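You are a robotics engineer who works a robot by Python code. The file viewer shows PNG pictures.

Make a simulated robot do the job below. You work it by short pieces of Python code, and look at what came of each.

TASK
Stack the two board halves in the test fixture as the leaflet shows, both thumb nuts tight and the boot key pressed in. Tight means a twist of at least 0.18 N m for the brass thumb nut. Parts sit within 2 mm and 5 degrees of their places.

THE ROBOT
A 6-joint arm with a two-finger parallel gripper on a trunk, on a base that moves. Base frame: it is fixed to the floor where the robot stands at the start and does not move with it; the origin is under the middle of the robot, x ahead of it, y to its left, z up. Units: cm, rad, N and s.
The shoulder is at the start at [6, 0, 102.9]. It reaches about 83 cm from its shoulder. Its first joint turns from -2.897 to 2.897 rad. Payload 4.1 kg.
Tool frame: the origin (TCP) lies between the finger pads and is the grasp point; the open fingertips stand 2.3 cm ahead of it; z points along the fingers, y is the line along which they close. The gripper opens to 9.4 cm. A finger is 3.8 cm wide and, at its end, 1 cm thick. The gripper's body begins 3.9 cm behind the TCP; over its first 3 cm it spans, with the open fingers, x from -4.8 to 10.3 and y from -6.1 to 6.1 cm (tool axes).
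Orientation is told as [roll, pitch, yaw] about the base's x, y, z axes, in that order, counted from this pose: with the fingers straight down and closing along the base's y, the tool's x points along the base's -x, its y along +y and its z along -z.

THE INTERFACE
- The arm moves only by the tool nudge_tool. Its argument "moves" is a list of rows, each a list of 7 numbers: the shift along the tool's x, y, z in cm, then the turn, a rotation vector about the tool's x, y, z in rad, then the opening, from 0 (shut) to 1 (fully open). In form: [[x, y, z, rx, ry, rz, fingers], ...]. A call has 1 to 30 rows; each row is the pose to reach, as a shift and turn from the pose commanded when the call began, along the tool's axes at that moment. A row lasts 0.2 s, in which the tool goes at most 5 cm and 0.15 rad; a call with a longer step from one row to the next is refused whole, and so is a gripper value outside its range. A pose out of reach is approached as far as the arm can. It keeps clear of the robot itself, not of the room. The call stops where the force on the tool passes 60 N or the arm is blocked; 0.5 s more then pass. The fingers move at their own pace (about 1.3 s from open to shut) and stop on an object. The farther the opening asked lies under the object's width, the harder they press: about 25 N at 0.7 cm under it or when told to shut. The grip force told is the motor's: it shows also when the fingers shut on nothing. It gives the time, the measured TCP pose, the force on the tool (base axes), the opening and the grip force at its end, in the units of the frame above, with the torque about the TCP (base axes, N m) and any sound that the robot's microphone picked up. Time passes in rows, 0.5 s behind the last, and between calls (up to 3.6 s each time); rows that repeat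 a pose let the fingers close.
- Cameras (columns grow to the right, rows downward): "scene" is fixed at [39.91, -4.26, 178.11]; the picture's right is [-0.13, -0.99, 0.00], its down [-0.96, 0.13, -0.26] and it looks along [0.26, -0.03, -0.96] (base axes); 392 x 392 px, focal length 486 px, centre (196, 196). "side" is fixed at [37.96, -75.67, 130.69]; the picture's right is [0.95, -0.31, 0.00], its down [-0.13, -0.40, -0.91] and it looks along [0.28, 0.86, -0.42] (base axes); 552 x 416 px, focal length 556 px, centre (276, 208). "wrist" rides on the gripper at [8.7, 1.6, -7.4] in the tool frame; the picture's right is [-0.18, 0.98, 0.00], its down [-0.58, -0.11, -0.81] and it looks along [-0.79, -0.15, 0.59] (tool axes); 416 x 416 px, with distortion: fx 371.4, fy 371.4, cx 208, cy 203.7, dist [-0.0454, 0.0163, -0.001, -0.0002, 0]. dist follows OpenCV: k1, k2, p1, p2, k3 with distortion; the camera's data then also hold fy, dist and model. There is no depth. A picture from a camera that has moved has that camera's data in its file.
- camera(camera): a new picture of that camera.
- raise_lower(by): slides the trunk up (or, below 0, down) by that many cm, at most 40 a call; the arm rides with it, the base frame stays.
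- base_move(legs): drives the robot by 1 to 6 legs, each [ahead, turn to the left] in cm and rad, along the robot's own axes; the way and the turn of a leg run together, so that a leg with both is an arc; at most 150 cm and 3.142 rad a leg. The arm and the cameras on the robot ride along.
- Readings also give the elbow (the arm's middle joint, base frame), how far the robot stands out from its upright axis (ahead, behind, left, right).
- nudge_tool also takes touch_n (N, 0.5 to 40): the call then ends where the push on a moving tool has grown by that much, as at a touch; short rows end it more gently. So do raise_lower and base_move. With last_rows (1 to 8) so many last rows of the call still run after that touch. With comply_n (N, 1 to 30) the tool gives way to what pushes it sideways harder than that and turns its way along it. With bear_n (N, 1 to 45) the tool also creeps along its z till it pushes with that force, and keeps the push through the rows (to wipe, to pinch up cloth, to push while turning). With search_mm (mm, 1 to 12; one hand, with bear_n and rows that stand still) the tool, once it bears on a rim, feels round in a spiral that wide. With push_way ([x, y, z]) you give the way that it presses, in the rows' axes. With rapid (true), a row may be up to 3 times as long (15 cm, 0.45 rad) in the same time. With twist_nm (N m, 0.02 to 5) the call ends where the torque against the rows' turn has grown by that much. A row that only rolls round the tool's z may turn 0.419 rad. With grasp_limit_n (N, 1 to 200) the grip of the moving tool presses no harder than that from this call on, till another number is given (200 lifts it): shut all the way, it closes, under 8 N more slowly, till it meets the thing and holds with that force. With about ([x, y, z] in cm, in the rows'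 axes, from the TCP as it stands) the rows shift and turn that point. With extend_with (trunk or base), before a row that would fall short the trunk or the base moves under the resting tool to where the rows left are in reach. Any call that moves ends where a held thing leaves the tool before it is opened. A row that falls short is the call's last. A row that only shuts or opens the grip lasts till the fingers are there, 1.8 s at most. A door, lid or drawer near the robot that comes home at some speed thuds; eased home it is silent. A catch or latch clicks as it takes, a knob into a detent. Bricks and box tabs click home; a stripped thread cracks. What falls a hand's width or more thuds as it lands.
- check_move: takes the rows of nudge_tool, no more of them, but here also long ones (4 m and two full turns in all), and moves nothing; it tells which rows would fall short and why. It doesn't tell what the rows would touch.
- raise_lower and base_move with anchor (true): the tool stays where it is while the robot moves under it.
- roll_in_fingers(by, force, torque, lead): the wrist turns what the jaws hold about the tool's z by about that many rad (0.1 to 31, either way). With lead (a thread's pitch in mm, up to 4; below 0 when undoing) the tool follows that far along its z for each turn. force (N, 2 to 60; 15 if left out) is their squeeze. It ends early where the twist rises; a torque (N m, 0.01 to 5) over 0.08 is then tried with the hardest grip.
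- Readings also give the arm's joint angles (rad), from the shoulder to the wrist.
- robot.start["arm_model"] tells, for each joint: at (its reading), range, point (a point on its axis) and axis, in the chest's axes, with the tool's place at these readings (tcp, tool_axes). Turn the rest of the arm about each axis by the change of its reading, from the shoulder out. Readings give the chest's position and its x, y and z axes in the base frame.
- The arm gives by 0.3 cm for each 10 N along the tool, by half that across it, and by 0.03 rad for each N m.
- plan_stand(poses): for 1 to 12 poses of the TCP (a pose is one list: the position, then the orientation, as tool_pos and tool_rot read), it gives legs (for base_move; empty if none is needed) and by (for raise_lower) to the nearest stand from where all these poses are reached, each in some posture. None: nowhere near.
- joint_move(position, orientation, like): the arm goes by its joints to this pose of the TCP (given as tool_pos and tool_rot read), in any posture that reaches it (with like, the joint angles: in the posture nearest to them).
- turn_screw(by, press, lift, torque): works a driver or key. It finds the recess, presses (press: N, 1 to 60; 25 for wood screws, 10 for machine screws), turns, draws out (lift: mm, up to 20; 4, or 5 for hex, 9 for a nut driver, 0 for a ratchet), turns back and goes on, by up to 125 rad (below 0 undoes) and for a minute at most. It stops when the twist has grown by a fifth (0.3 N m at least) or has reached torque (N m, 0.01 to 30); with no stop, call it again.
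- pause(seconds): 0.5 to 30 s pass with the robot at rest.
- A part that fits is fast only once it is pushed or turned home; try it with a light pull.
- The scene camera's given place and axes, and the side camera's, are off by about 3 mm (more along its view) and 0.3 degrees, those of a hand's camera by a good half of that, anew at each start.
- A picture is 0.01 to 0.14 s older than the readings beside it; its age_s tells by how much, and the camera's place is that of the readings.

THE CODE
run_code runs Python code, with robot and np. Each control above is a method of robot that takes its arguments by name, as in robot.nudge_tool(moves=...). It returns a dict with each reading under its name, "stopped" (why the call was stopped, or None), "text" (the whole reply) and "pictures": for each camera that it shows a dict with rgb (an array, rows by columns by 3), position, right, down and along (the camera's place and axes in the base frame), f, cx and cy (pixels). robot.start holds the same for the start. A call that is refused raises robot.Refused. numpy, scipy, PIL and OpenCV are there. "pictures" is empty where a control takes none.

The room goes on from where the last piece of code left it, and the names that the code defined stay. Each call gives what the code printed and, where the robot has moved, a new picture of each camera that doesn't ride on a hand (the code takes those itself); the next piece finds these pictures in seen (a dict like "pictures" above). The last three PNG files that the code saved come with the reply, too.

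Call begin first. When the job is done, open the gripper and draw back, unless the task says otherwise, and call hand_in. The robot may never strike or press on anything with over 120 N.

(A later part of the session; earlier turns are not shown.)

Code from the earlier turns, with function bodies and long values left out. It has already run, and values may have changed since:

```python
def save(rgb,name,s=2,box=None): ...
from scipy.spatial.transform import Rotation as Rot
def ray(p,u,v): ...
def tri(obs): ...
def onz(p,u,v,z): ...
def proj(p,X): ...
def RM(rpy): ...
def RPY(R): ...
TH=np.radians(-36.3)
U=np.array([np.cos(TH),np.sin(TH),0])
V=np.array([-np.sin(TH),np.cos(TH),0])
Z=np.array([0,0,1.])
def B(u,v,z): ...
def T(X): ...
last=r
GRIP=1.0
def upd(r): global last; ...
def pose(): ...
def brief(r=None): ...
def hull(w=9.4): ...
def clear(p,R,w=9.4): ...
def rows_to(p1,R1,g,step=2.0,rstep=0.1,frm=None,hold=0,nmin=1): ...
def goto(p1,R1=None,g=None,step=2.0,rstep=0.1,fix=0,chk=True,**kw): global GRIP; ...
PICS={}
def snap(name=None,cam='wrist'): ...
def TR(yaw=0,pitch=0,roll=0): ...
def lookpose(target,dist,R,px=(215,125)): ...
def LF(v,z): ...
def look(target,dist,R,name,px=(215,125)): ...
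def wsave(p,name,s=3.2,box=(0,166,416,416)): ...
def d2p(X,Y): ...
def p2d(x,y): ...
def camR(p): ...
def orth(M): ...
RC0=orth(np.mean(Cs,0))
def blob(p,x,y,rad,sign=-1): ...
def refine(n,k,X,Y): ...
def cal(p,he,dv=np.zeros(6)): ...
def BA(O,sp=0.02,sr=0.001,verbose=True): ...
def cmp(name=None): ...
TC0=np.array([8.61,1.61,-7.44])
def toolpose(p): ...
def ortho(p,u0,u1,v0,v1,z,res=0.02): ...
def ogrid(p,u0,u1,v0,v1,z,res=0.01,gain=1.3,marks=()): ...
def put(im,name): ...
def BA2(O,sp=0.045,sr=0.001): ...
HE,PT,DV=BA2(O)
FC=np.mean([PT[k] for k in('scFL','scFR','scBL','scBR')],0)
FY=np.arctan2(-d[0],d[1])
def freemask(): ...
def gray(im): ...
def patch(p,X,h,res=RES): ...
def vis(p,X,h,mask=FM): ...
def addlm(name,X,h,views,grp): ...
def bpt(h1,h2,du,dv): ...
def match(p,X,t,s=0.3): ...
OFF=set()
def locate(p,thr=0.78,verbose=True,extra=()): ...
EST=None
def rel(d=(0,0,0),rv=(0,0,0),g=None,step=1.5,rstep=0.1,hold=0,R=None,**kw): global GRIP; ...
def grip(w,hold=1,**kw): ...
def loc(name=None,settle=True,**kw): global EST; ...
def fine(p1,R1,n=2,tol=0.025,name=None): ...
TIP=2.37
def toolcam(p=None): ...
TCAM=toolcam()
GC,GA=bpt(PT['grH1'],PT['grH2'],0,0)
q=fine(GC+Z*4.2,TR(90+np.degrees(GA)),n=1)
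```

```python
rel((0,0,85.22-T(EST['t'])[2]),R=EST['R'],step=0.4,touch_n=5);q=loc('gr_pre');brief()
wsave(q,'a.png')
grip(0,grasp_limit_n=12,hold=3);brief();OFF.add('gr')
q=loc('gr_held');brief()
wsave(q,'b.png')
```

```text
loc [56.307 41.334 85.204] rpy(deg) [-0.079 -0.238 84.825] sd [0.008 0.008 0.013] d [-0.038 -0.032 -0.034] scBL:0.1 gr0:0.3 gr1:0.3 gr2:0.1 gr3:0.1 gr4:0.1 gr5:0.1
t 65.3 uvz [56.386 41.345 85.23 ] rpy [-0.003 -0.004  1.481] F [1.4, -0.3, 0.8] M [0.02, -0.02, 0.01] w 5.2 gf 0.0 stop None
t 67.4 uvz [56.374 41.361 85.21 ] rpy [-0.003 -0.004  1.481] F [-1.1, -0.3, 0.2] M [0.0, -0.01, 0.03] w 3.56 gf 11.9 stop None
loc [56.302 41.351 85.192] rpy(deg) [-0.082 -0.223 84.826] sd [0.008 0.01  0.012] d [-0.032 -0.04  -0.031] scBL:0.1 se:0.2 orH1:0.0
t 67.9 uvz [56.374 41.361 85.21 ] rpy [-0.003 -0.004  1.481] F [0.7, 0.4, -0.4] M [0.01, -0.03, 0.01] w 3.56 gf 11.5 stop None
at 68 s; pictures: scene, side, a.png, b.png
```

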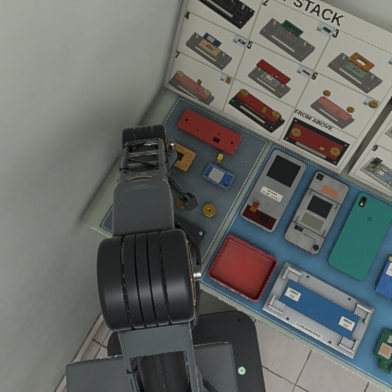

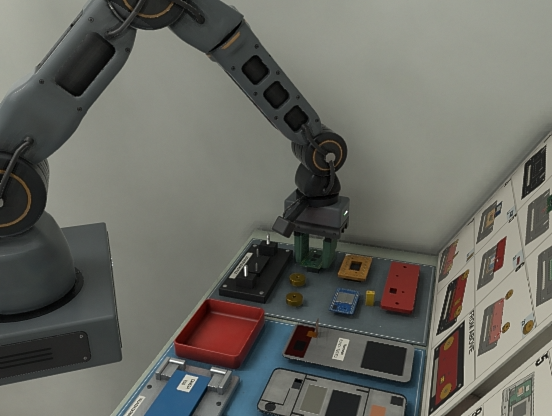

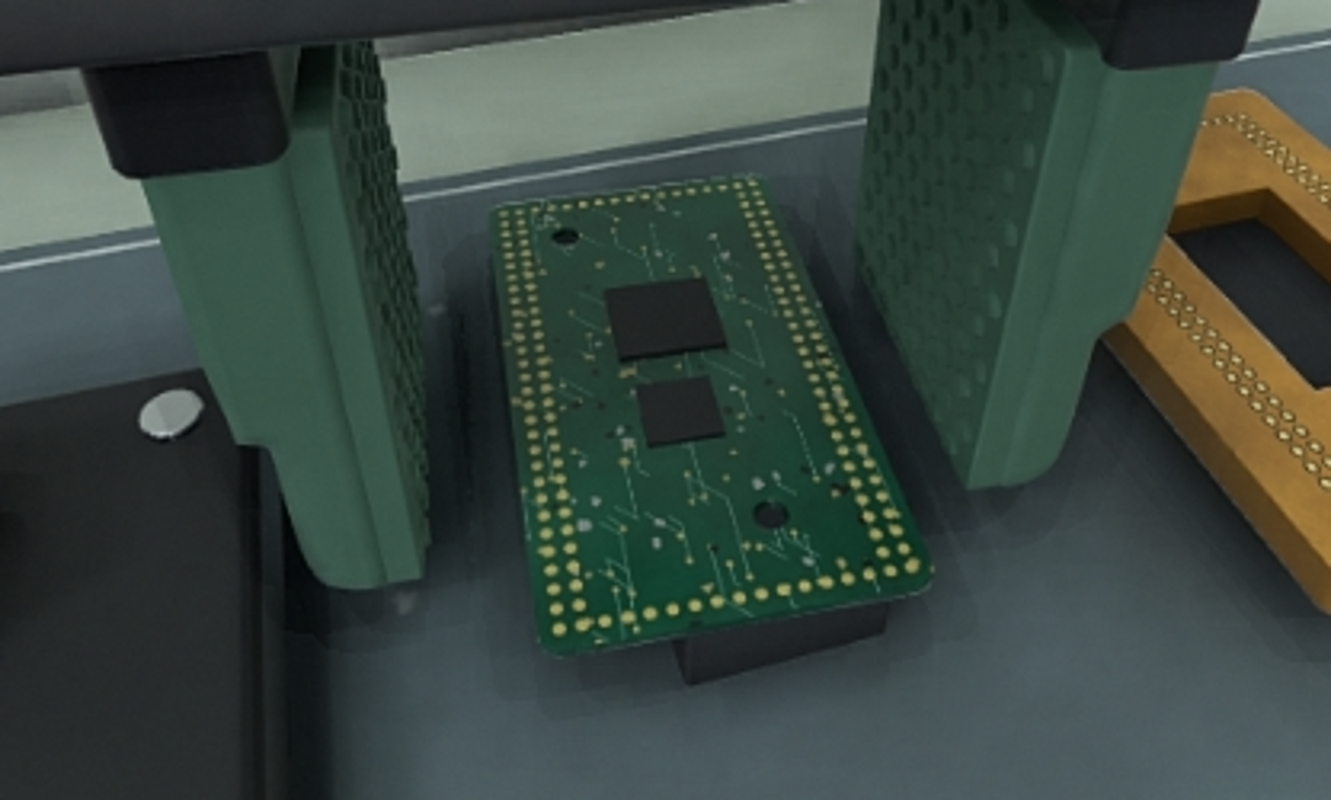

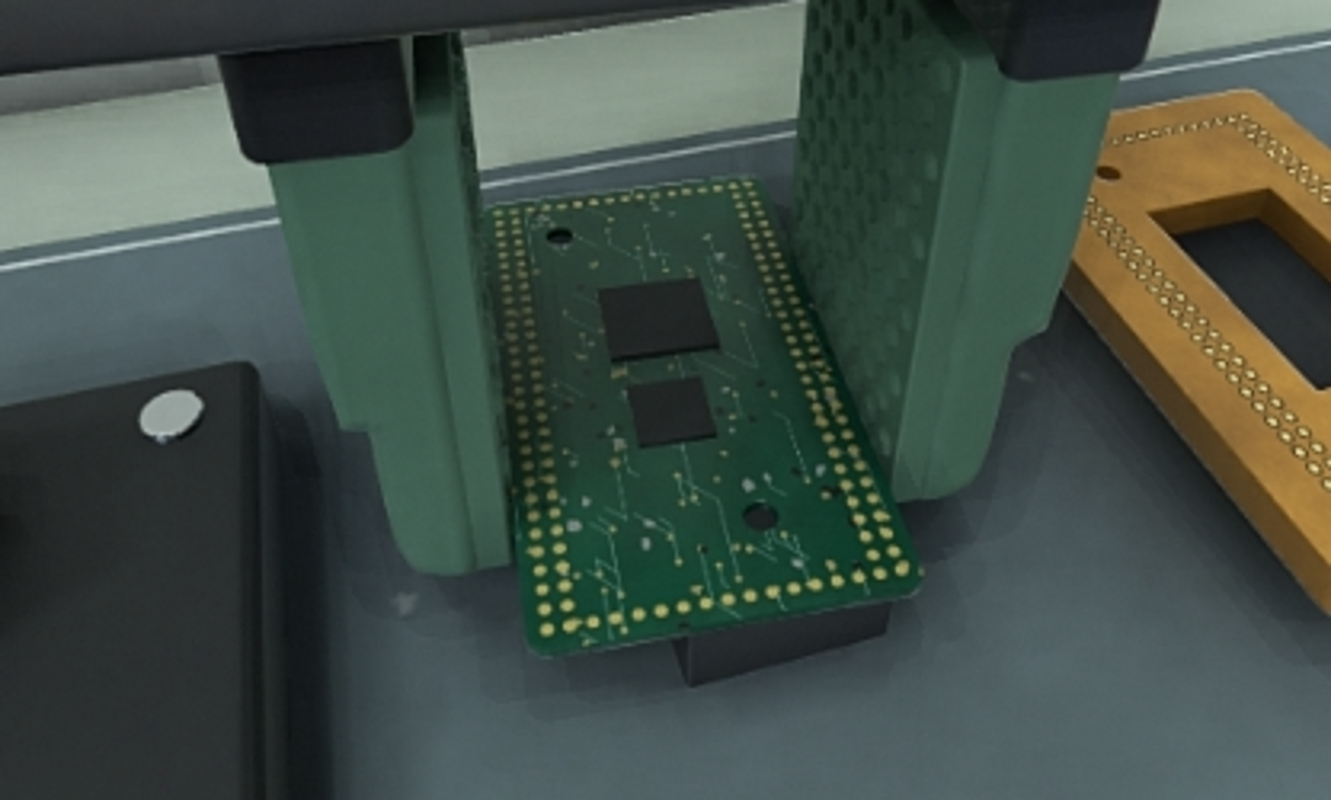

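```python
def holes_tool(q,guess,ztool,rad=(4,5)):
    out=[]
    for (X,Y),r_,z in zip(guess,rad,ztool):
        x,y=blob(q,*d2p(X,Y),r_);out.append(onz(TCAM,x,y,z));print(np.round(p2d(x,y),1),end=' ')
    out=np.array(out);print(out,np.linalg.norm(out[0]-out[1]));return out
def toT(q,X): return (np.asarray(X)-q['t'])@q['R']
def toW(q,x): return q['t']+np.asarray(x)@q['R'].T
G=[(559,236),(760,516)]
ZT=[toT(q,onz(q,*d2p(*g),83.296))[2] for g in G];print(ZT)
HT=holes_tool(q,G,ZT)
Rf=Rot.from_rotvec([0,0,FY]).as_matrix()
def FX(du,dv,z): X=FC+Rf@(du*U+dv*V);X[2]=z;return X
PINS=np.array([FX(-0.9,2.3,85.85),FX(0.5,-2.1,85.85)]);print(T(PINS),T(PT['pLt']),T(PT['pRt']))
rel((0,0,1.5),step=0.4);rel((0,0,4),step=1);brief()
q=loc();HT=holes_tool(q,G,ZT)
def place_pose(HT,P,z):
    """tool pose (vertical) that puts tool points HT over world points P, first point at height z"""
    R=TR(90);a=(R@(HT[0]-HT[1]));b=P[0]-P[1];ang=np.arctan2(b[1],b[0])-np.arctan2(a[1],a[0])
    R=Rot.from_rotvec([0,0,ang]).as_matrix()@R;t=P.mean(0)-R@HT.mean(0);t[2]=z-(R@HT.mean(0))[2];return t,R
t1,R1=place_pose(HT,PINS,88.8);print(T(t1),np.degrees(RPY(R1)[2]-TH))
goto(t1,R1);q=loc();print(T(toW(q,HT)-PINS));wsave(q,'a.png')
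```

```text
[np.float64(1.9038215375172594), np.float64(1.8887254283702972)]
[559.7 235.9] [760.4 516.9] [[-2.349  0.914  1.904]
 [ 2.059 -0.472  1.889]] 4.620523396321716
[[47.412 37.134 85.85 ]
 [48.821 32.737 85.85 ]] [47.426 37.131 85.847] [48.837 32.757 85.842]
t 70.3 uvz [56.513 41.426 90.67 ] rpy [-0.003 -0.004  1.481] F [0.4, 0.2, 0.0] M [0.03, 0.02, 0.0] w 3.55 gf 11.2 stop None
loc [56.361 41.376 90.706] rpy(deg) [-0.161 -0.237 84.802] sd [0.012 0.01  0.015] d [-0.051  0.038  0.016] scBL:0.1 sb:0.1 orH1:0.1 orH2:0.1
[558.9 232.9] [762.3 522.6] [[-2.407  0.917  1.904]
 [ 2.124 -0.474  1.889]] 4.7397600520867345
[48.34  34.796 90.696] 90.69729644895196
loc [48.313 34.715 90.754] rpy(deg) [ 0.05   0.185 90.865] sd [0.01  0.012 0.016] d [ 0.032 -0.062 -0.035] sa:0.1 sb:0.2 sf:0.1 lab3:0.1 orH1:0.0 orC:0.1 nut1:0.1
[[-0.054 -0.032  2.993]
 [-0.004 -0.145  3.022]]
at 73 s; pictures: scene, side, a.png
```

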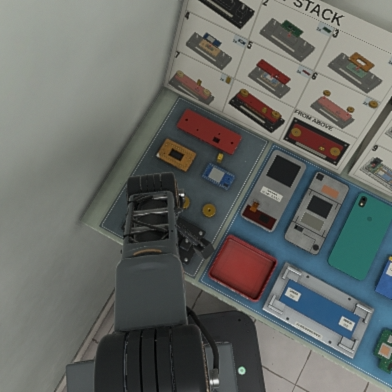

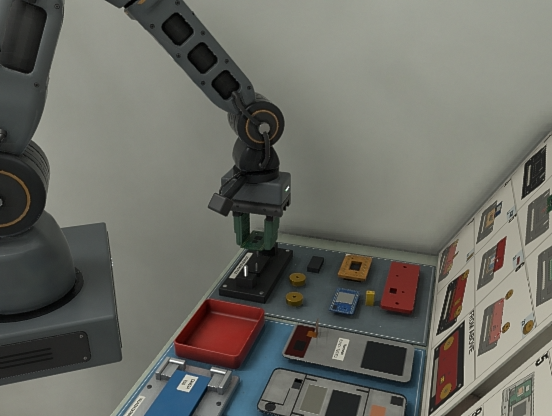

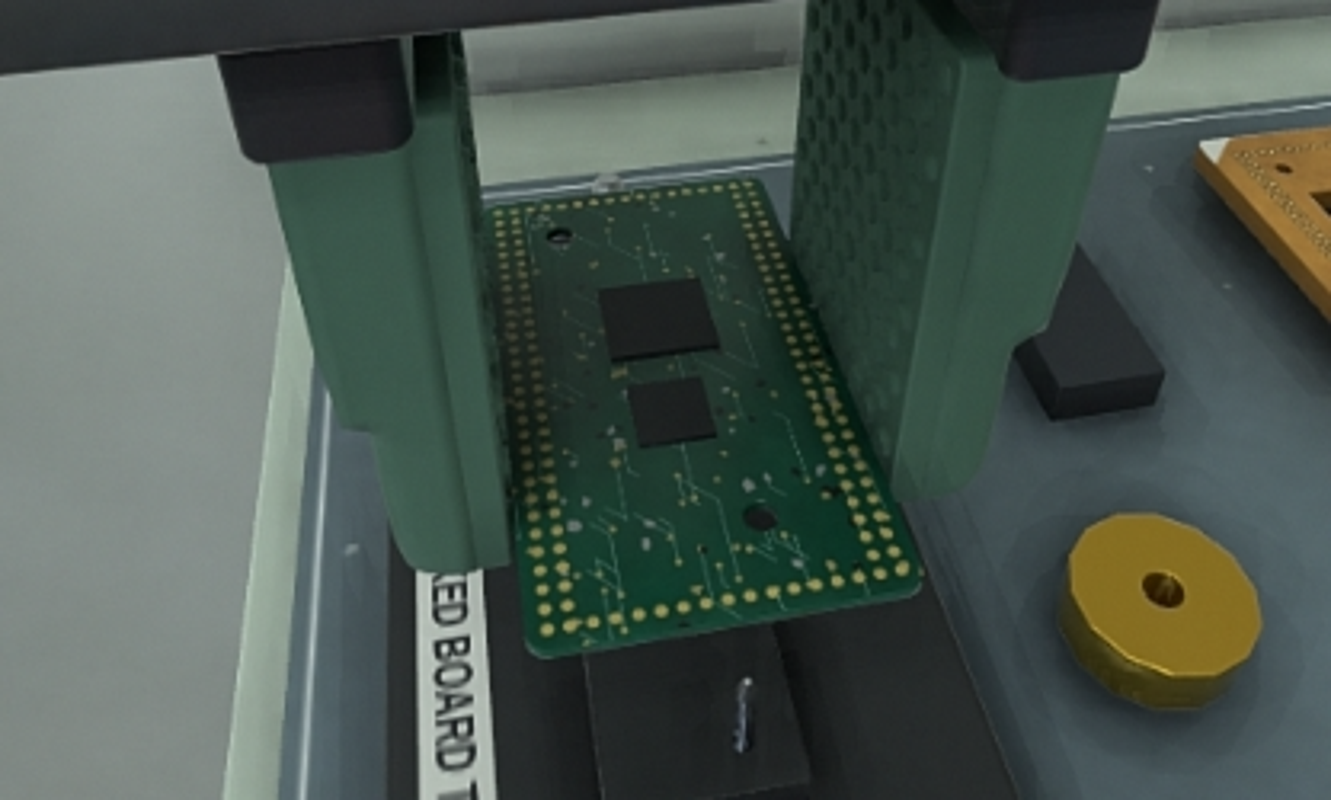

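```python
HT=holes_tool(PICS['gr_held'] | {},G,ZT)
def err(q,HT,P):
    W=toW(q,HT);e=T(P-W);a=W[0]-W[1];b=P[0]-P[1]
    return e,(np.arctan2(b[1],b[0])-np.arctan2(a[1],a[0])+np.pi)%(2*np.pi)-np.pi,W[:,2].mean()
def approach(HT,P,zs,gain=1.0,yawtol=0.006,tilt=False):
    q=EST
    for z in zs:
        e,da,z0=err(q,HT,P);d=e.mean(0)*gain;d[2]=z-z0
        if np.hypot(*d[:2])<0.015: d[:2]=0
        rv=np.array([0,0,da if abs(da)>yawtol else 0.])
        rel(d,rv,R=q['R'],step=0.3,hold=1,touch_n=4);q=loc(verbose=False)
        e,da,z0=err(q,HT,P);print('z',round(z0,3),'err',e[:,:2].ravel(),'yaw',round(np.degrees(da),2),'rp',np.degrees(RPY(q['R'])[:2]),'F',last['wrist_force'])
    return q
q=approach(HT,PINS,[87.6,87.0,86.6,86.25]);loc(settle=False);wsave(q,'a.png')
```

```text
[559.7 235.9] [760.4 516.9] [[-2.349  0.914  1.904]
 [ 2.059 -0.472  1.889]] 4.620523396321716
z 87.663 err [-0.037 -0.033 -0.045 -0.032] yaw -0.1 rp [0.079 0.179] F [0.1, 0.4, 0.1]
z 86.984 err [0.095 0.017 0.088 0.018] yaw -0.08 rp [0.035 0.212] F [0.7, 0.1, 0.1]
z 86.568 err [0.102 0.017 0.095 0.018] yaw -0.07 rp [0.046 0.225] F [-0.4, -0.8, -1.1]
z 86.308 err [ 0.013 -0.037  0.007 -0.036] yaw -0.06 rp [0.041 0.201] F [0.3, -1.0, -0.6]
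loc [48.328 34.835 88.202] rpy(deg) [ 0.04   0.205 90.373] sd [0.008 0.01  0.014] d [ 0.052 -0.041 -0.025] scBL:0.1 sa:0.2 sb:0.1 sf:0.1 lab4:0.2 orC:0.1 nut1:0.2
at 79 s; pictures: scene, side, a.png
```

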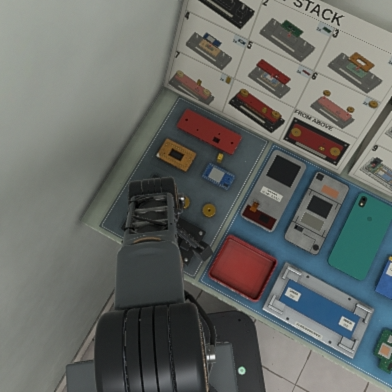

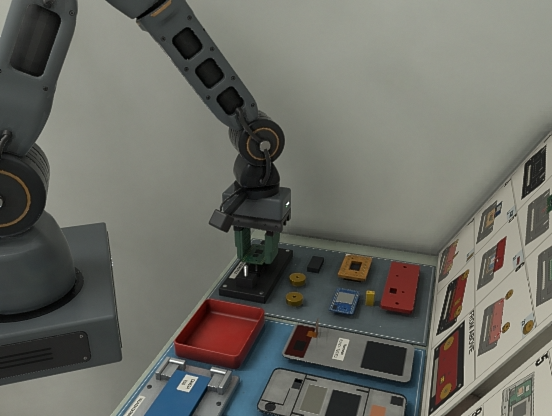

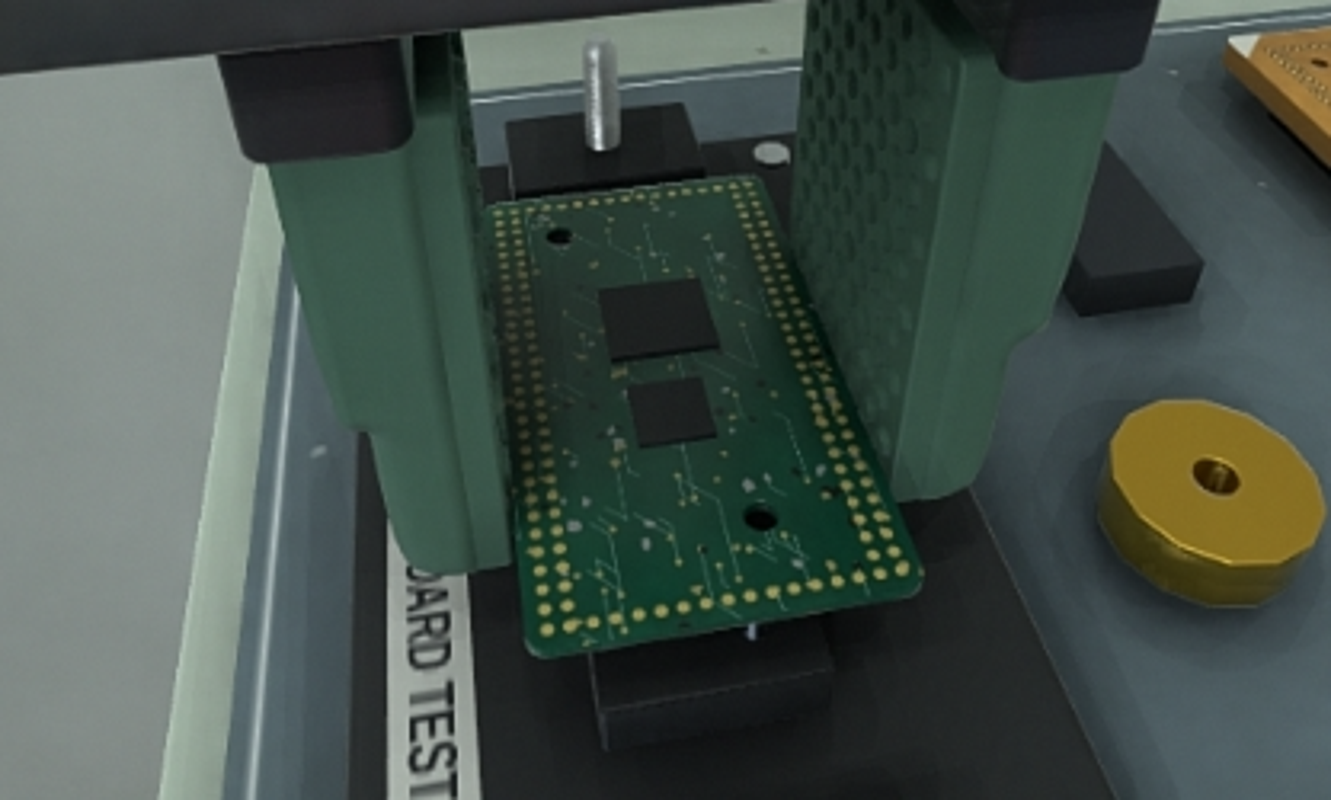

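```python
def down(dz,HT,P,d=(0,0),step=0.1,**kw):
    rel((d[0],d[1],-dz),R=EST['R'],step=step,hold=1,**kw);f=last['wrist_force'];q=loc(verbose=False)
    e,da,z0=err(q,HT,P);print('z',round(z0,3),'err',e[:,:2].ravel(),'yaw',round(np.degrees(da),2),'rp',np.degrees(RPY(q['R'])[:2]),'F',T(f),T(last['mean force']),'M',T(last['ft_torque']))
    return q
q=down(0.25,HT,PINS)
q=down(0.3,HT,PINS,touch_n=3);wsave(q,'a.png')
```

```text
z 86.134 err [-0.037  0.045 -0.044  0.046] yaw -0.08 rp [0.054 0.162] F [ 0.339 -0.123  0.1  ] [-0.326  0.157 -0.18 ] M [ 0.016  0.012 -0.03 ]
z 85.732 err [-0.056 -0.001 -0.06   0.001] yaw -0.03 rp [0.048 0.183] F [-0.898  0.209  1.   ] [-0.409  0.134  0.   ] M [-0.018  0.024 -0.01 ]
at 82 s; pictures: scene, side, a.png
```

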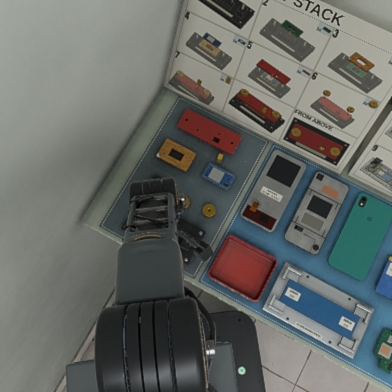

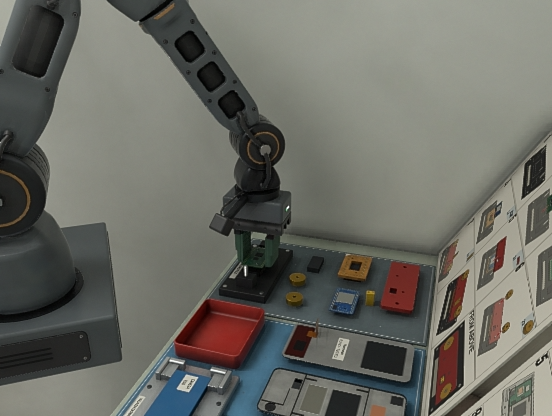

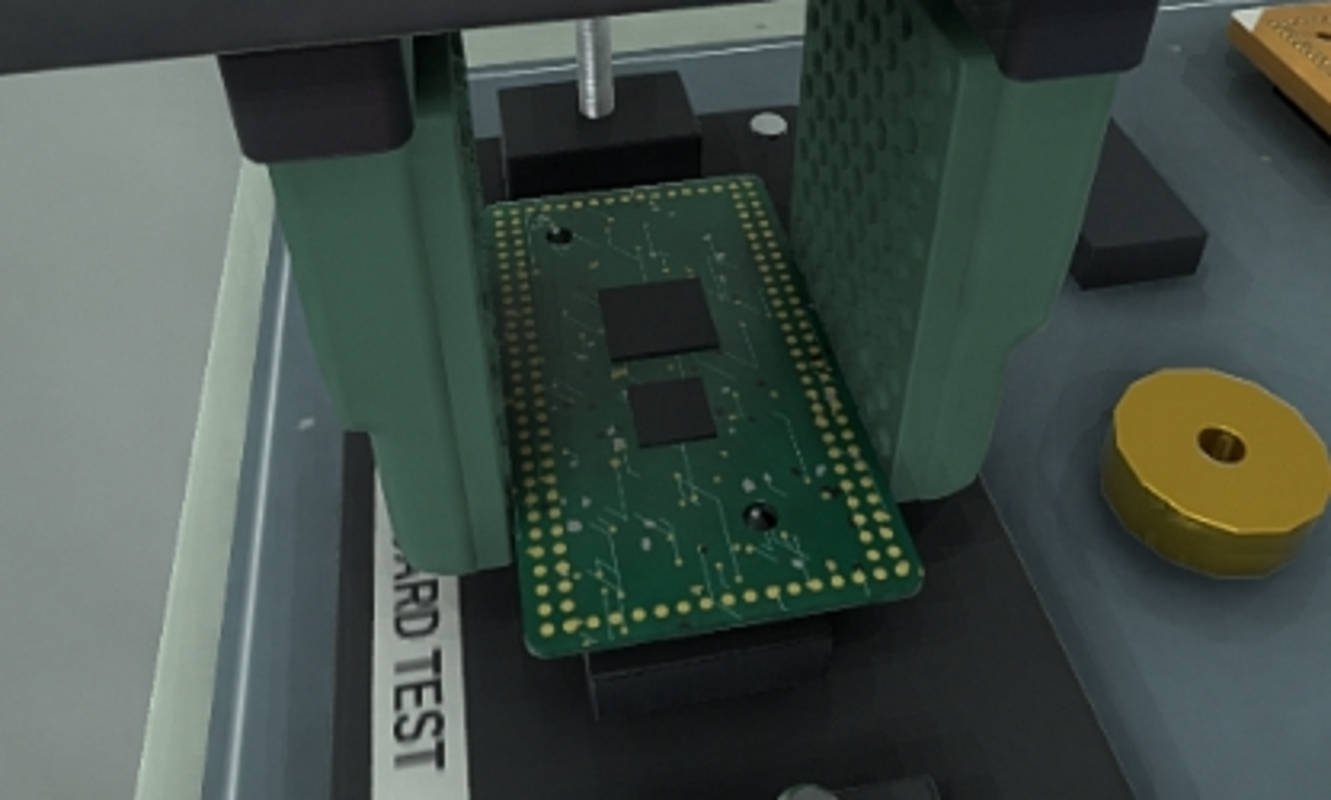

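```python
q=down(0.85,HT,PINS,d=(-0.03,0),touch_n=4)
for i in range(4):
    q=down(0.12,HT,PINS)
    if last['mean force'][2]>1.5: break
wsave(q,'a.png');print(last['text'])
```

```text
z 84.915 err [-0.035 -0.001 -0.042 -0.   ] yaw -0.07 rp [0.035 0.179] F [-0.215  0.462 -0.1  ] [-0.277 -0.315 -0.01 ] M [-0.004  0.022  0.02 ]
z 84.817 err [-0.03  -0.002 -0.038 -0.001] yaw -0.09 rp [0.043 0.237] F [-0.258  0.183  0.1  ] [-0.113 -0.269 -0.14 ] M [ 0.012 -0.016 -0.06 ]
z 84.636 err [-0.02  -0.005 -0.026 -0.004] yaw -0.07 rp [0.04  0.216] F [ 0.661  0.113 -0.4  ] [ 0.006 -0.008  0.06 ] M [ 0.01 -0.03 -0.03]
z 84.621 err [-0.028 -0.016 -0.035 -0.014] yaw -0.07 rp [-0.033  0.036] F [0.043 0.28  2.7  ] [0.423 0.1   2.56 ] M [ 0.028 -0.004  0.02 ]
time: 88.1
tool_pos: [59.6, -0.59, 86.53]
tool_rot: [-0.001, 0.001, 0.945]
wrist_force: [0.6, -0.3, 2.6]
mean force: [0.4, -0.17, 2.56]
ft_torque: [0.02, -0.02, 0.02]
grip_width: 3.55
gripper_force: 11.9
joint angles: [0.012, 0.347, 0.0, 2.246, -0.002, 0.55, -0.956]
elbow: [39.06, -0.14, 131.37]
trunk travel left (down, up): [-45.9, 13.1]
robot x, y, heading: [18.49, 0.19, 0.0]
stands out: [46.1, 25.8, 27.5, 26.8]
chest position: [18.91, -0.07, 102.81]
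chest axes: [[1.0, -0.0021, 0.0001], [0.0021, 1.0, 0.0], [-0.0001, 0.0, 1.0]]
at 88 s; pictures: scene, side, a.png
```

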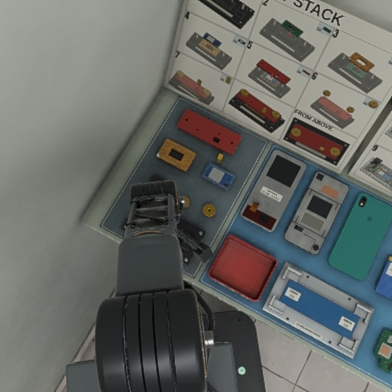

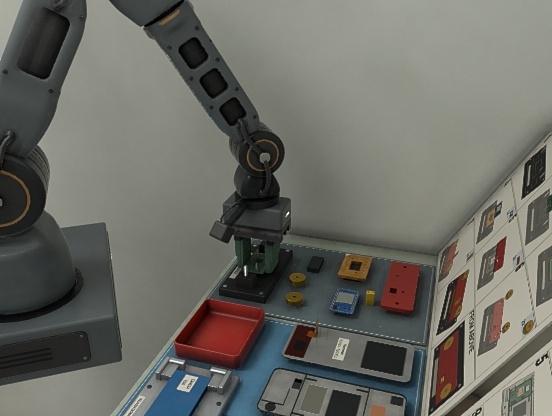

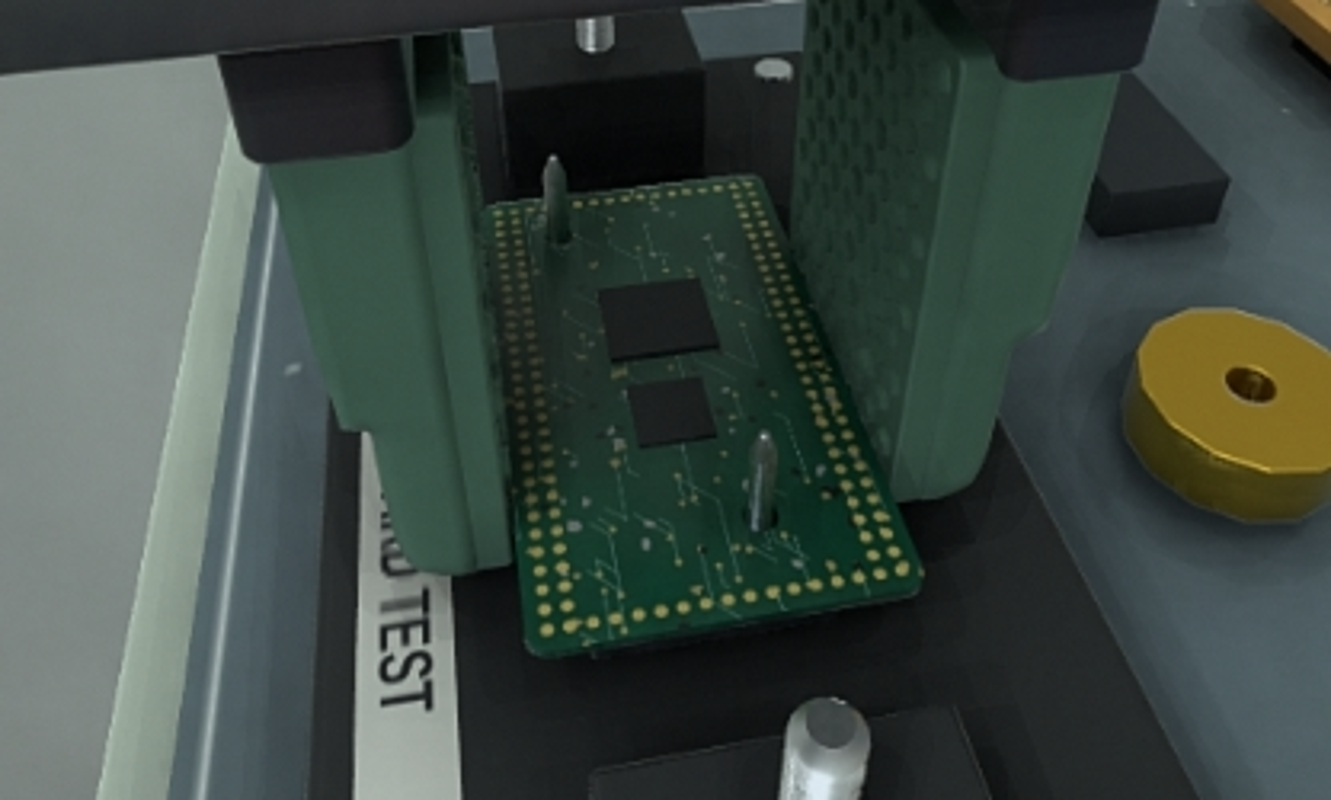

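```python
grip(6.0,hold=2);rel((0,0,4.2),R=EST['R'],step=0.8);q=loc('gr_done');wsave(q,'a.png')
OC,OA=bpt(PT['orH1'],PT['orH2'],0,0);print(T(OC),np.degrees(OA))
goto(OC+Z*7-0.03*U,TR(90+np.degrees(OA)))
q=loc()
def toward(p1,R1,step=0.5,**kw):
    q=EST;d=T(p1-q['t']);rv=T(Rot.from_matrix(R1@q['R'].T).as_rotvec());rv[np.abs(rv)<0.005]=0
    rel(d,rv,R=q['R'],hold=1,step=step,**kw);return loc()
q=toward(OC+Z*3.6-0.03*U,TR(90+np.degrees(OA)));wsave(q,'b.png')
```

```text
loc [48.46  34.837 90.561] rpy(deg) [-0.03   0.05  90.405] sd [0.008 0.011 0.014] d [ 0.004 -0.081 -0.101] scFL:0.1 scBL:0.0 sb:0.0 sd:0.0 se:0.2 lab0:0.1 lab1:0.0 lab2:0.0 lab3:0.0 orH1:0.1 nut1:0.1
[63.281 40.357 83.665] 0.13647238217227417
loc [63.335 40.138 90.429] rpy(deg) [ 0.107  0.121 89.861] sd [0.01  0.009 0.013] d [-0.06   0.021 -0.056] sb:0.1 sd:0.0 orH1:0.1 orH2:0.1 orC:0.0 redH1:0.1 redh1:0.1
loc [63.085 40.453 87.291] rpy(deg) [ 0.049  0.102 89.885] sd [0.01  0.01  0.015] d [-0.088 -0.027 -0.037] sb:0.1 orH1:0.1 orH2:0.2 orC:0.2 redH1:0.0
at 96 s; pictures: scene, side, a.png, b.png
```

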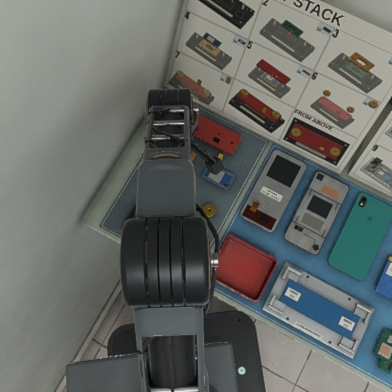

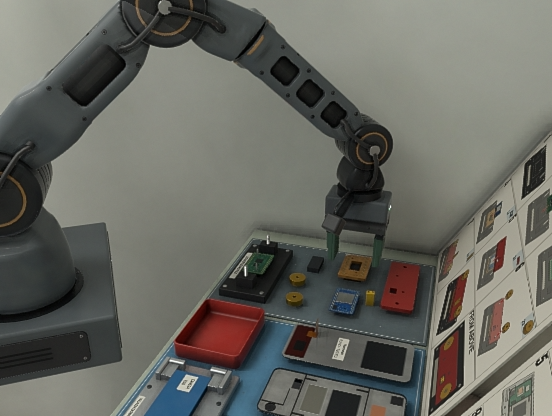

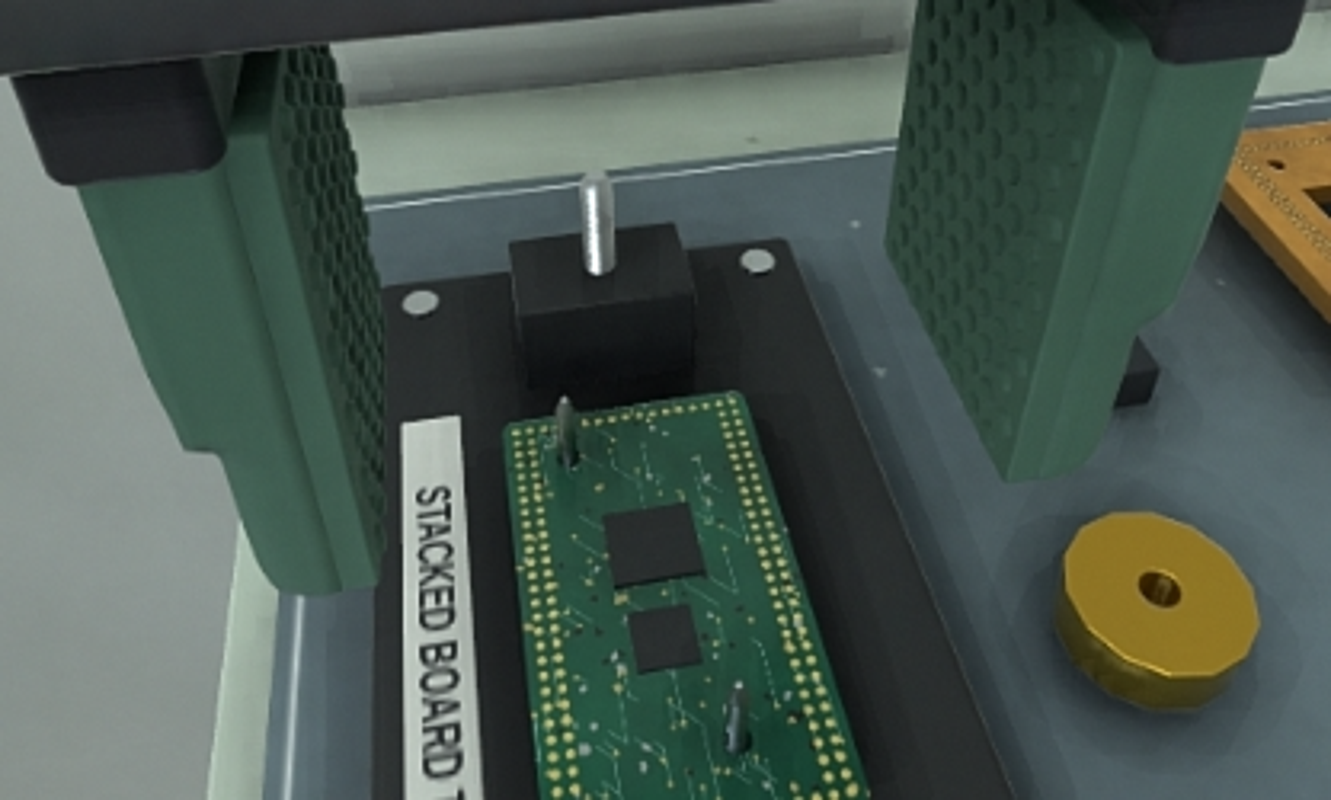

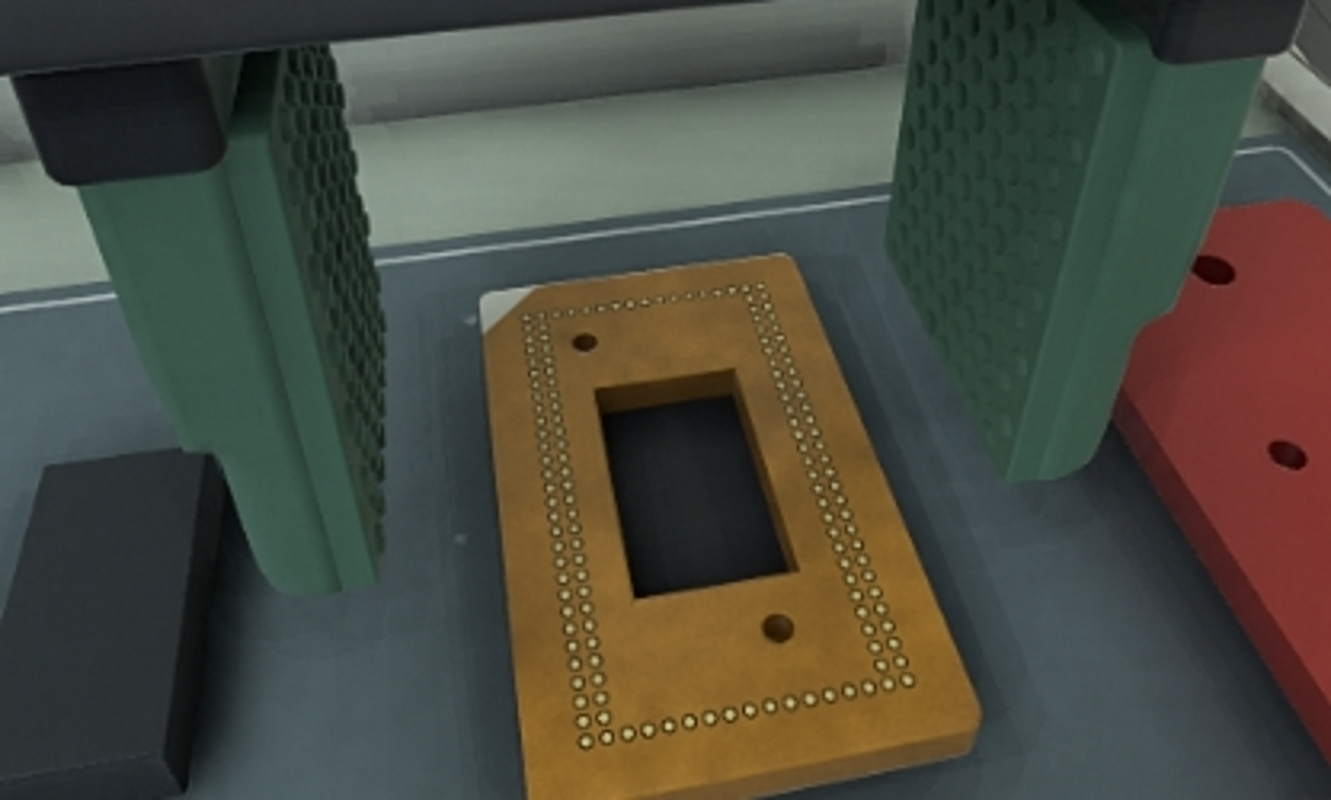

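```python
tg=OC-0.03*U
q=toward(tg+Z*2.7,TR(90+np.degrees(OA)))
d=T(tg-q['t']);rel((d[0]*.6,d[1]*.6,85.35-T(q['t'])[2]),R=q['R'],step=0.3,hold=1);q=loc('or_pre');brief()
grip(0,grasp_limit_n=14,hold=3);brief();OFF.add('or')
q=loc('or_held');brief()
wsave(q,'b.png')
```

```text
loc [63.236 40.36  86.447] rpy(deg) [ 0.074  0.135 89.859] sd [0.014 0.015 0.024] d [-0.075 -0.015 -0.072] sb:0.1 orH1:0.2 orH2:0.1 orC:0.2
loc [63.219 40.225 85.324] rpy(deg) [ 0.119  0.157 89.882] sd [0.016 0.015 0.021] d [-0.039 -0.004  0.012] orH1:0.0 orH2:0.2 orC:0.3
t 99.2 uvz [63.264 40.293 85.33 ] rpy [0.001 0.003 1.569] F [0.4, 0.8, 0.3] M [0.02, 0.0, -0.02] w 6.03 gf 0.0 stop None
t 101.2 uvz [63.266 40.307 85.32 ] rpy [0.001 0.003 1.569] F [-0.3, 0.5, 0.4] M [-0.01, -0.02, 0.0] w 4.4 gf 12.4 stop None
loc [63.257 40.261 85.297] rpy(deg) [ 0.107  0.146 89.849] sd [0.038 0.014 0.026] d [ 0.002 -0.008 -0.   ] redH1:0.0
t 101.7 uvz [63.266 40.307 85.32 ] rpy [0.001 0.003 1.569] F [-0.3, 0.2, -0.2] M [0.0, -0.02, 0.02] w 4.4 gf 12.6 stop None
at 102 s; pictures: scene, side, b.png
```

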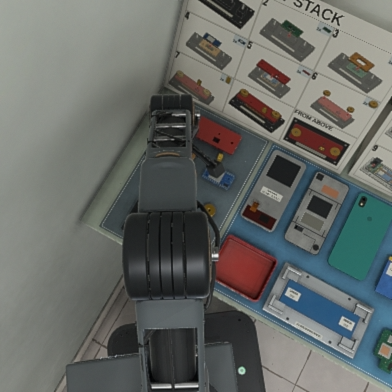

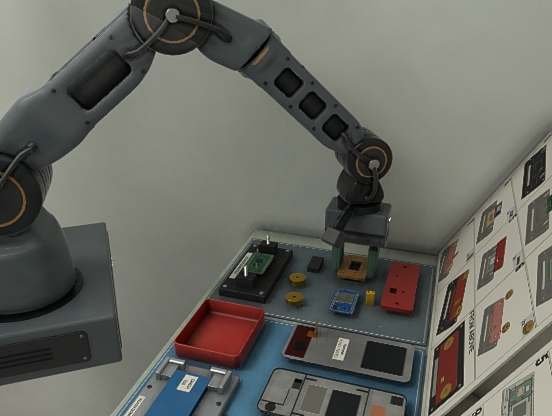

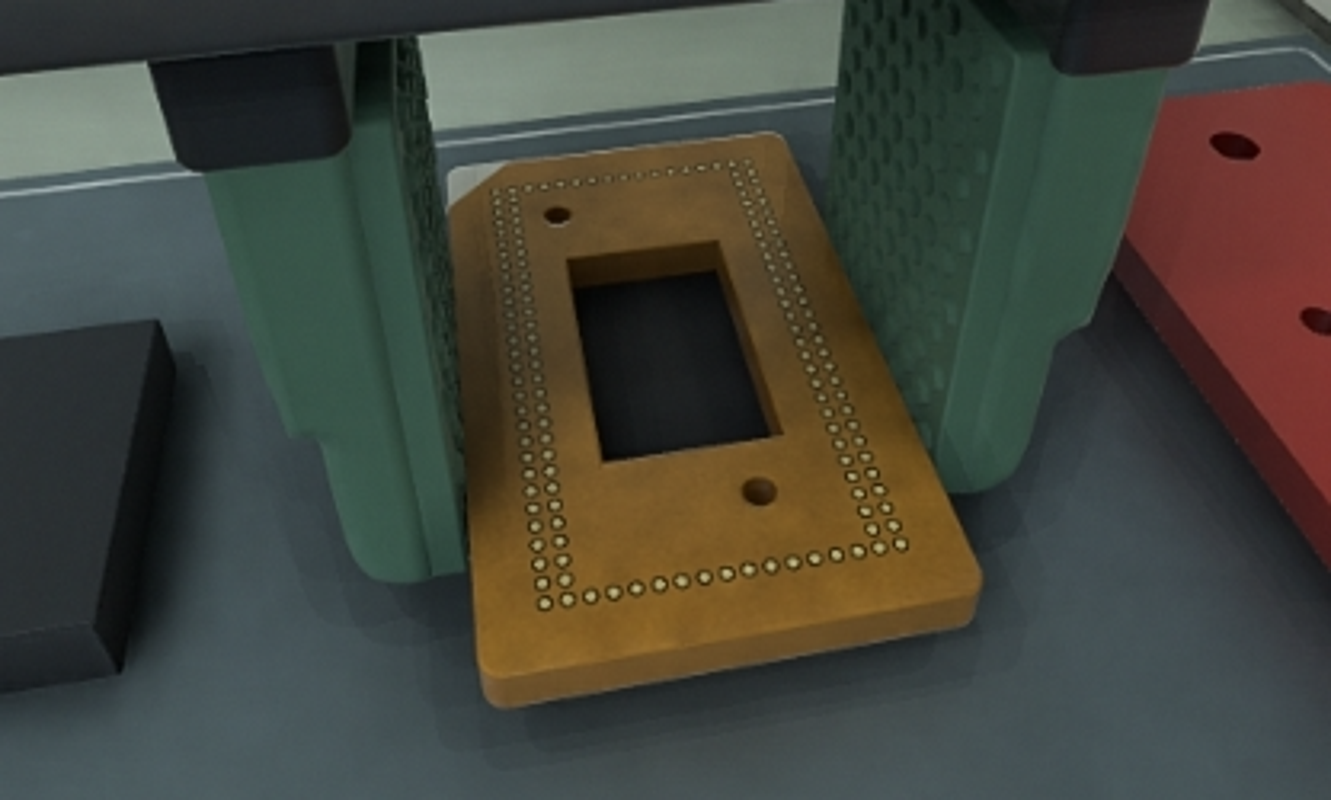

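```python
G=[(557,215),(758,491)]
OFF.discard('or');qp=locate(PICS['or_pre'],verbose=False);OFF.add('or')
ZT=[toT(qp,PT[k])[2] for k in('orH1','orH2')];print(ZT,[toT(qp,PT[k]) for k in('orH1','orH2')])
HT=holes_tool(q,G,ZT)
rel((0,0,1.5),step=0.4);rel((0,0,4),step=1);brief()
t1,R1=place_pose(HT,PINS,89.0);print(T(t1),np.degrees(RPY(R1)[2]-TH))
goto(t1,R1);q=loc();print(T(toW(q,HT)-PINS));holes_tool(q,G,ZT)
def approach(HT,P,zs,gain=0.8,yawtol=0.006):
    q=EST
    for z in zs:
        e,da,z0=err(q,HT,P);d=e.mean(0)*gain;d[2]=z-z0
        if np.hypot(*d[:2])<0.015: d[:2]=0
        rv=np.array([0,0,da if abs(da)>yawtol else 0.])
        rel(d,rv,R=q['R'],step=0.25,hold=1);q=loc(verbose=False)
        e,da,z0=err(q,HT,P);print('z',round(z0,3),'err',e[:,:2].ravel(),'yaw',round(np.degrees(da),2),'rp',np.degrees(RPY(q['R'])[:2]),'F',last['wrist_force'])
        if last['mean force'][2]>2: print('contact');break
    return q
q=approach(HT,PINS,[88.0,87.4,86.9,86.6]);loc(settle=False);wsave(q,'a.png')
```

```text
[np.float64(1.6540094992560144), np.float64(1.6623961429539553)] [array([-2.434,  0.845,  1.654]), array([ 1.963, -0.575,  1.662])]
[557.4 215.2] [758.9 492.3] [[-2.442  0.917  1.654]
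 [ 1.951 -0.475  1.662]] 4.607987702640047
t 104.2 uvz [63.293 40.252 90.87 ] rpy [0.003 0.003 1.569] F [-0.1, -0.9, 0.0] M [-0.03, -0.03, 0.01] w 4.4 gf 12.3 stop None
[48.338 34.69  90.658] 90.19396712273709
loc [48.427 34.771 90.543] rpy(deg) [-0.075 -0.04  90.36 ] sd [0.011 0.012 0.017] d [-0.114 -0.028 -0.088] sb:0.1 sf:0.1 lab3:0.1 nut1:0.2
[[0.085 0.075 3.04 ]
 [0.095 0.088 3.03 ]]
[557.5 215.2] [759.2 492.3] [[-2.441  0.916  1.654]
 [ 1.951 -0.477  1.662]] 4.608256499889121
z 88.105 err [-0.008  0.017 -0.02   0.004] yaw -0.18 rp [-0.022 -0.053] F [1.4, -0.7, -0.3]
z 87.388 err [-0.008 -0.014 -0.017 -0.027] yaw -0.16 rp [-0.093 -0.039] F [0.6, 0.2, -0.2]
z 86.886 err [-0.007 -0.016 -0.018 -0.03 ] yaw -0.18 rp [-0.006 -0.019] F [0.3, 0.4, -0.6]
z 86.517 err [ 0.01   0.073 -0.001  0.059] yaw -0.19 rp [-0.072  0.006] F [-0.4, -0.2, 0.3]
loc [48.332 34.626 88.176] rpy(deg) [-0.072  0.006 90.384] sd [0.011 0.01  0.016] d [ 0.019 -0.009 -0.04 ] sb:0.1 lab4:0.1 nut1:0.1
at 112 s; pictures: scene, side, a.png
```

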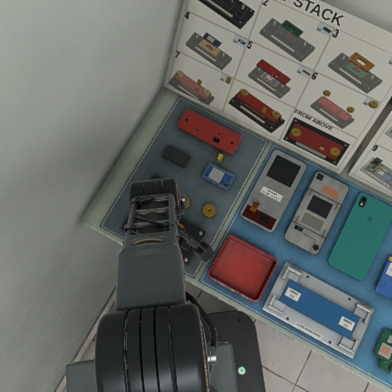

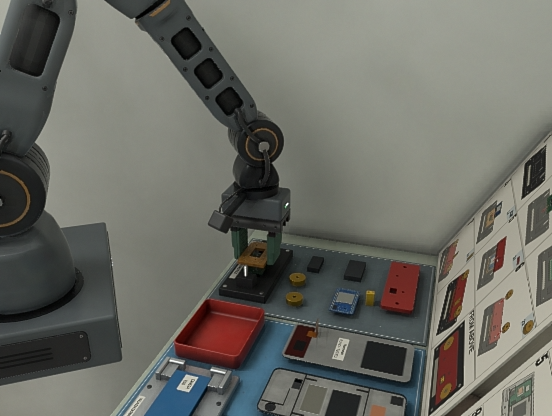

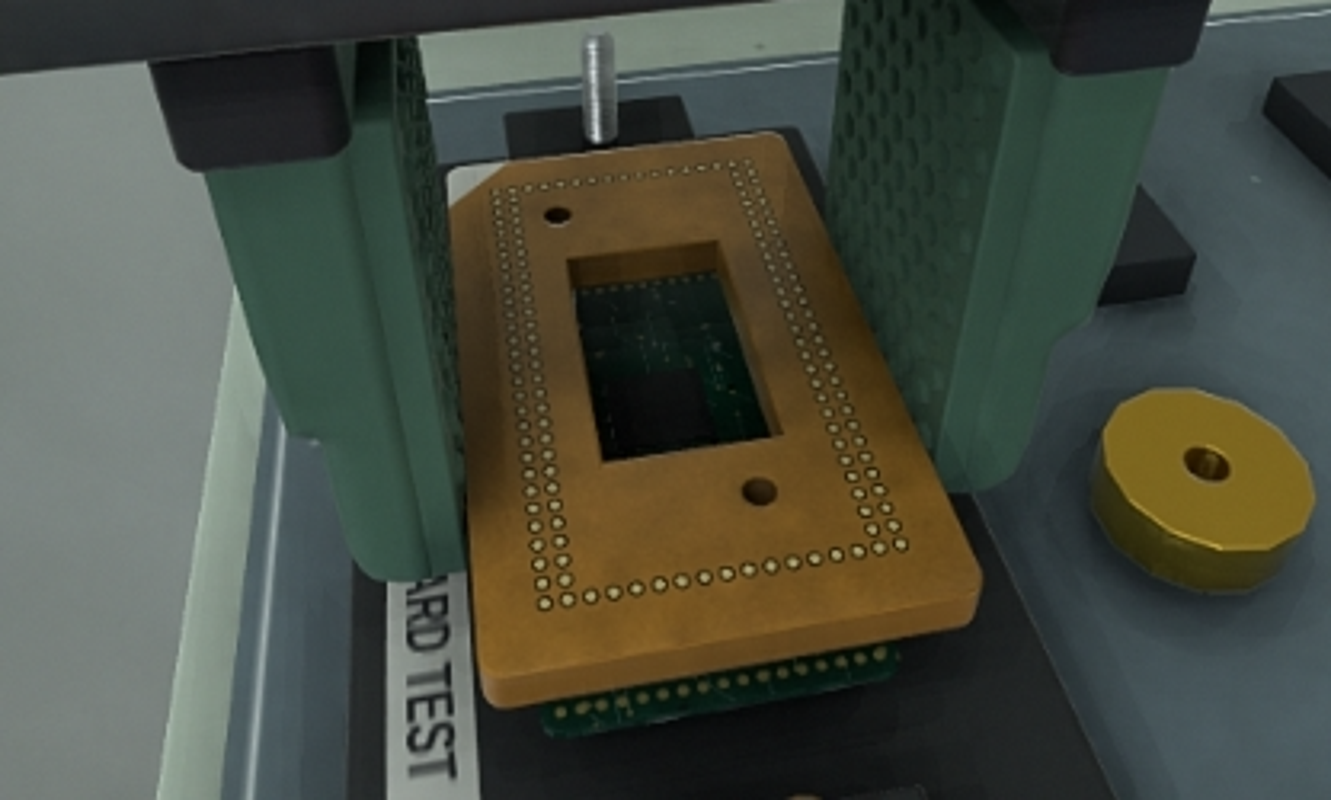

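```python
q=down(0.06,HT,PINS,d=(0,0.04))
e=err(q,HT,PINS)[0].mean(0)
if np.hypot(*e[:2])<0.07:
    for i in range(3):
        q=down(0.22,HT,PINS)
        if last['mean force'][2]>2: break
wsave(q,'a.png')
```

```text
z 86.518 err [ 0.011  0.074 -0.     0.06 ] yaw -0.19 rp [-0.07   0.008] F [-0.495  0.505  0.4  ] [ 0.149  0.085 -0.47 ] M [ 0.01  0.02 -0.01]
z 86.284 err [0.011 0.06  0.002 0.047] yaw -0.16 rp [-0.064 -0.027] F [-0.225 -0.538 -0.3  ] [-0.345 -0.055 -0.09 ] M [-0.006  0.008  0.   ]
z 86.046 err [0.022 0.047 0.01  0.033] yaw -0.19 rp [-0.022 -0.081] F [ 0.005  0.5   -0.7  ] [-0.046  0.586 -0.09 ] M [ 0.014 -0.002 -0.01 ]
z 85.858 err [0.029 0.043 0.018 0.03 ] yaw -0.18 rp [-0.045 -0.018] F [-0.204 -0.398 -0.2  ] [ 0.093  0.143 -0.53 ] M [-0.014  0.002  0.02 ]
at 117 s; pictures: scene, side, a.png
```

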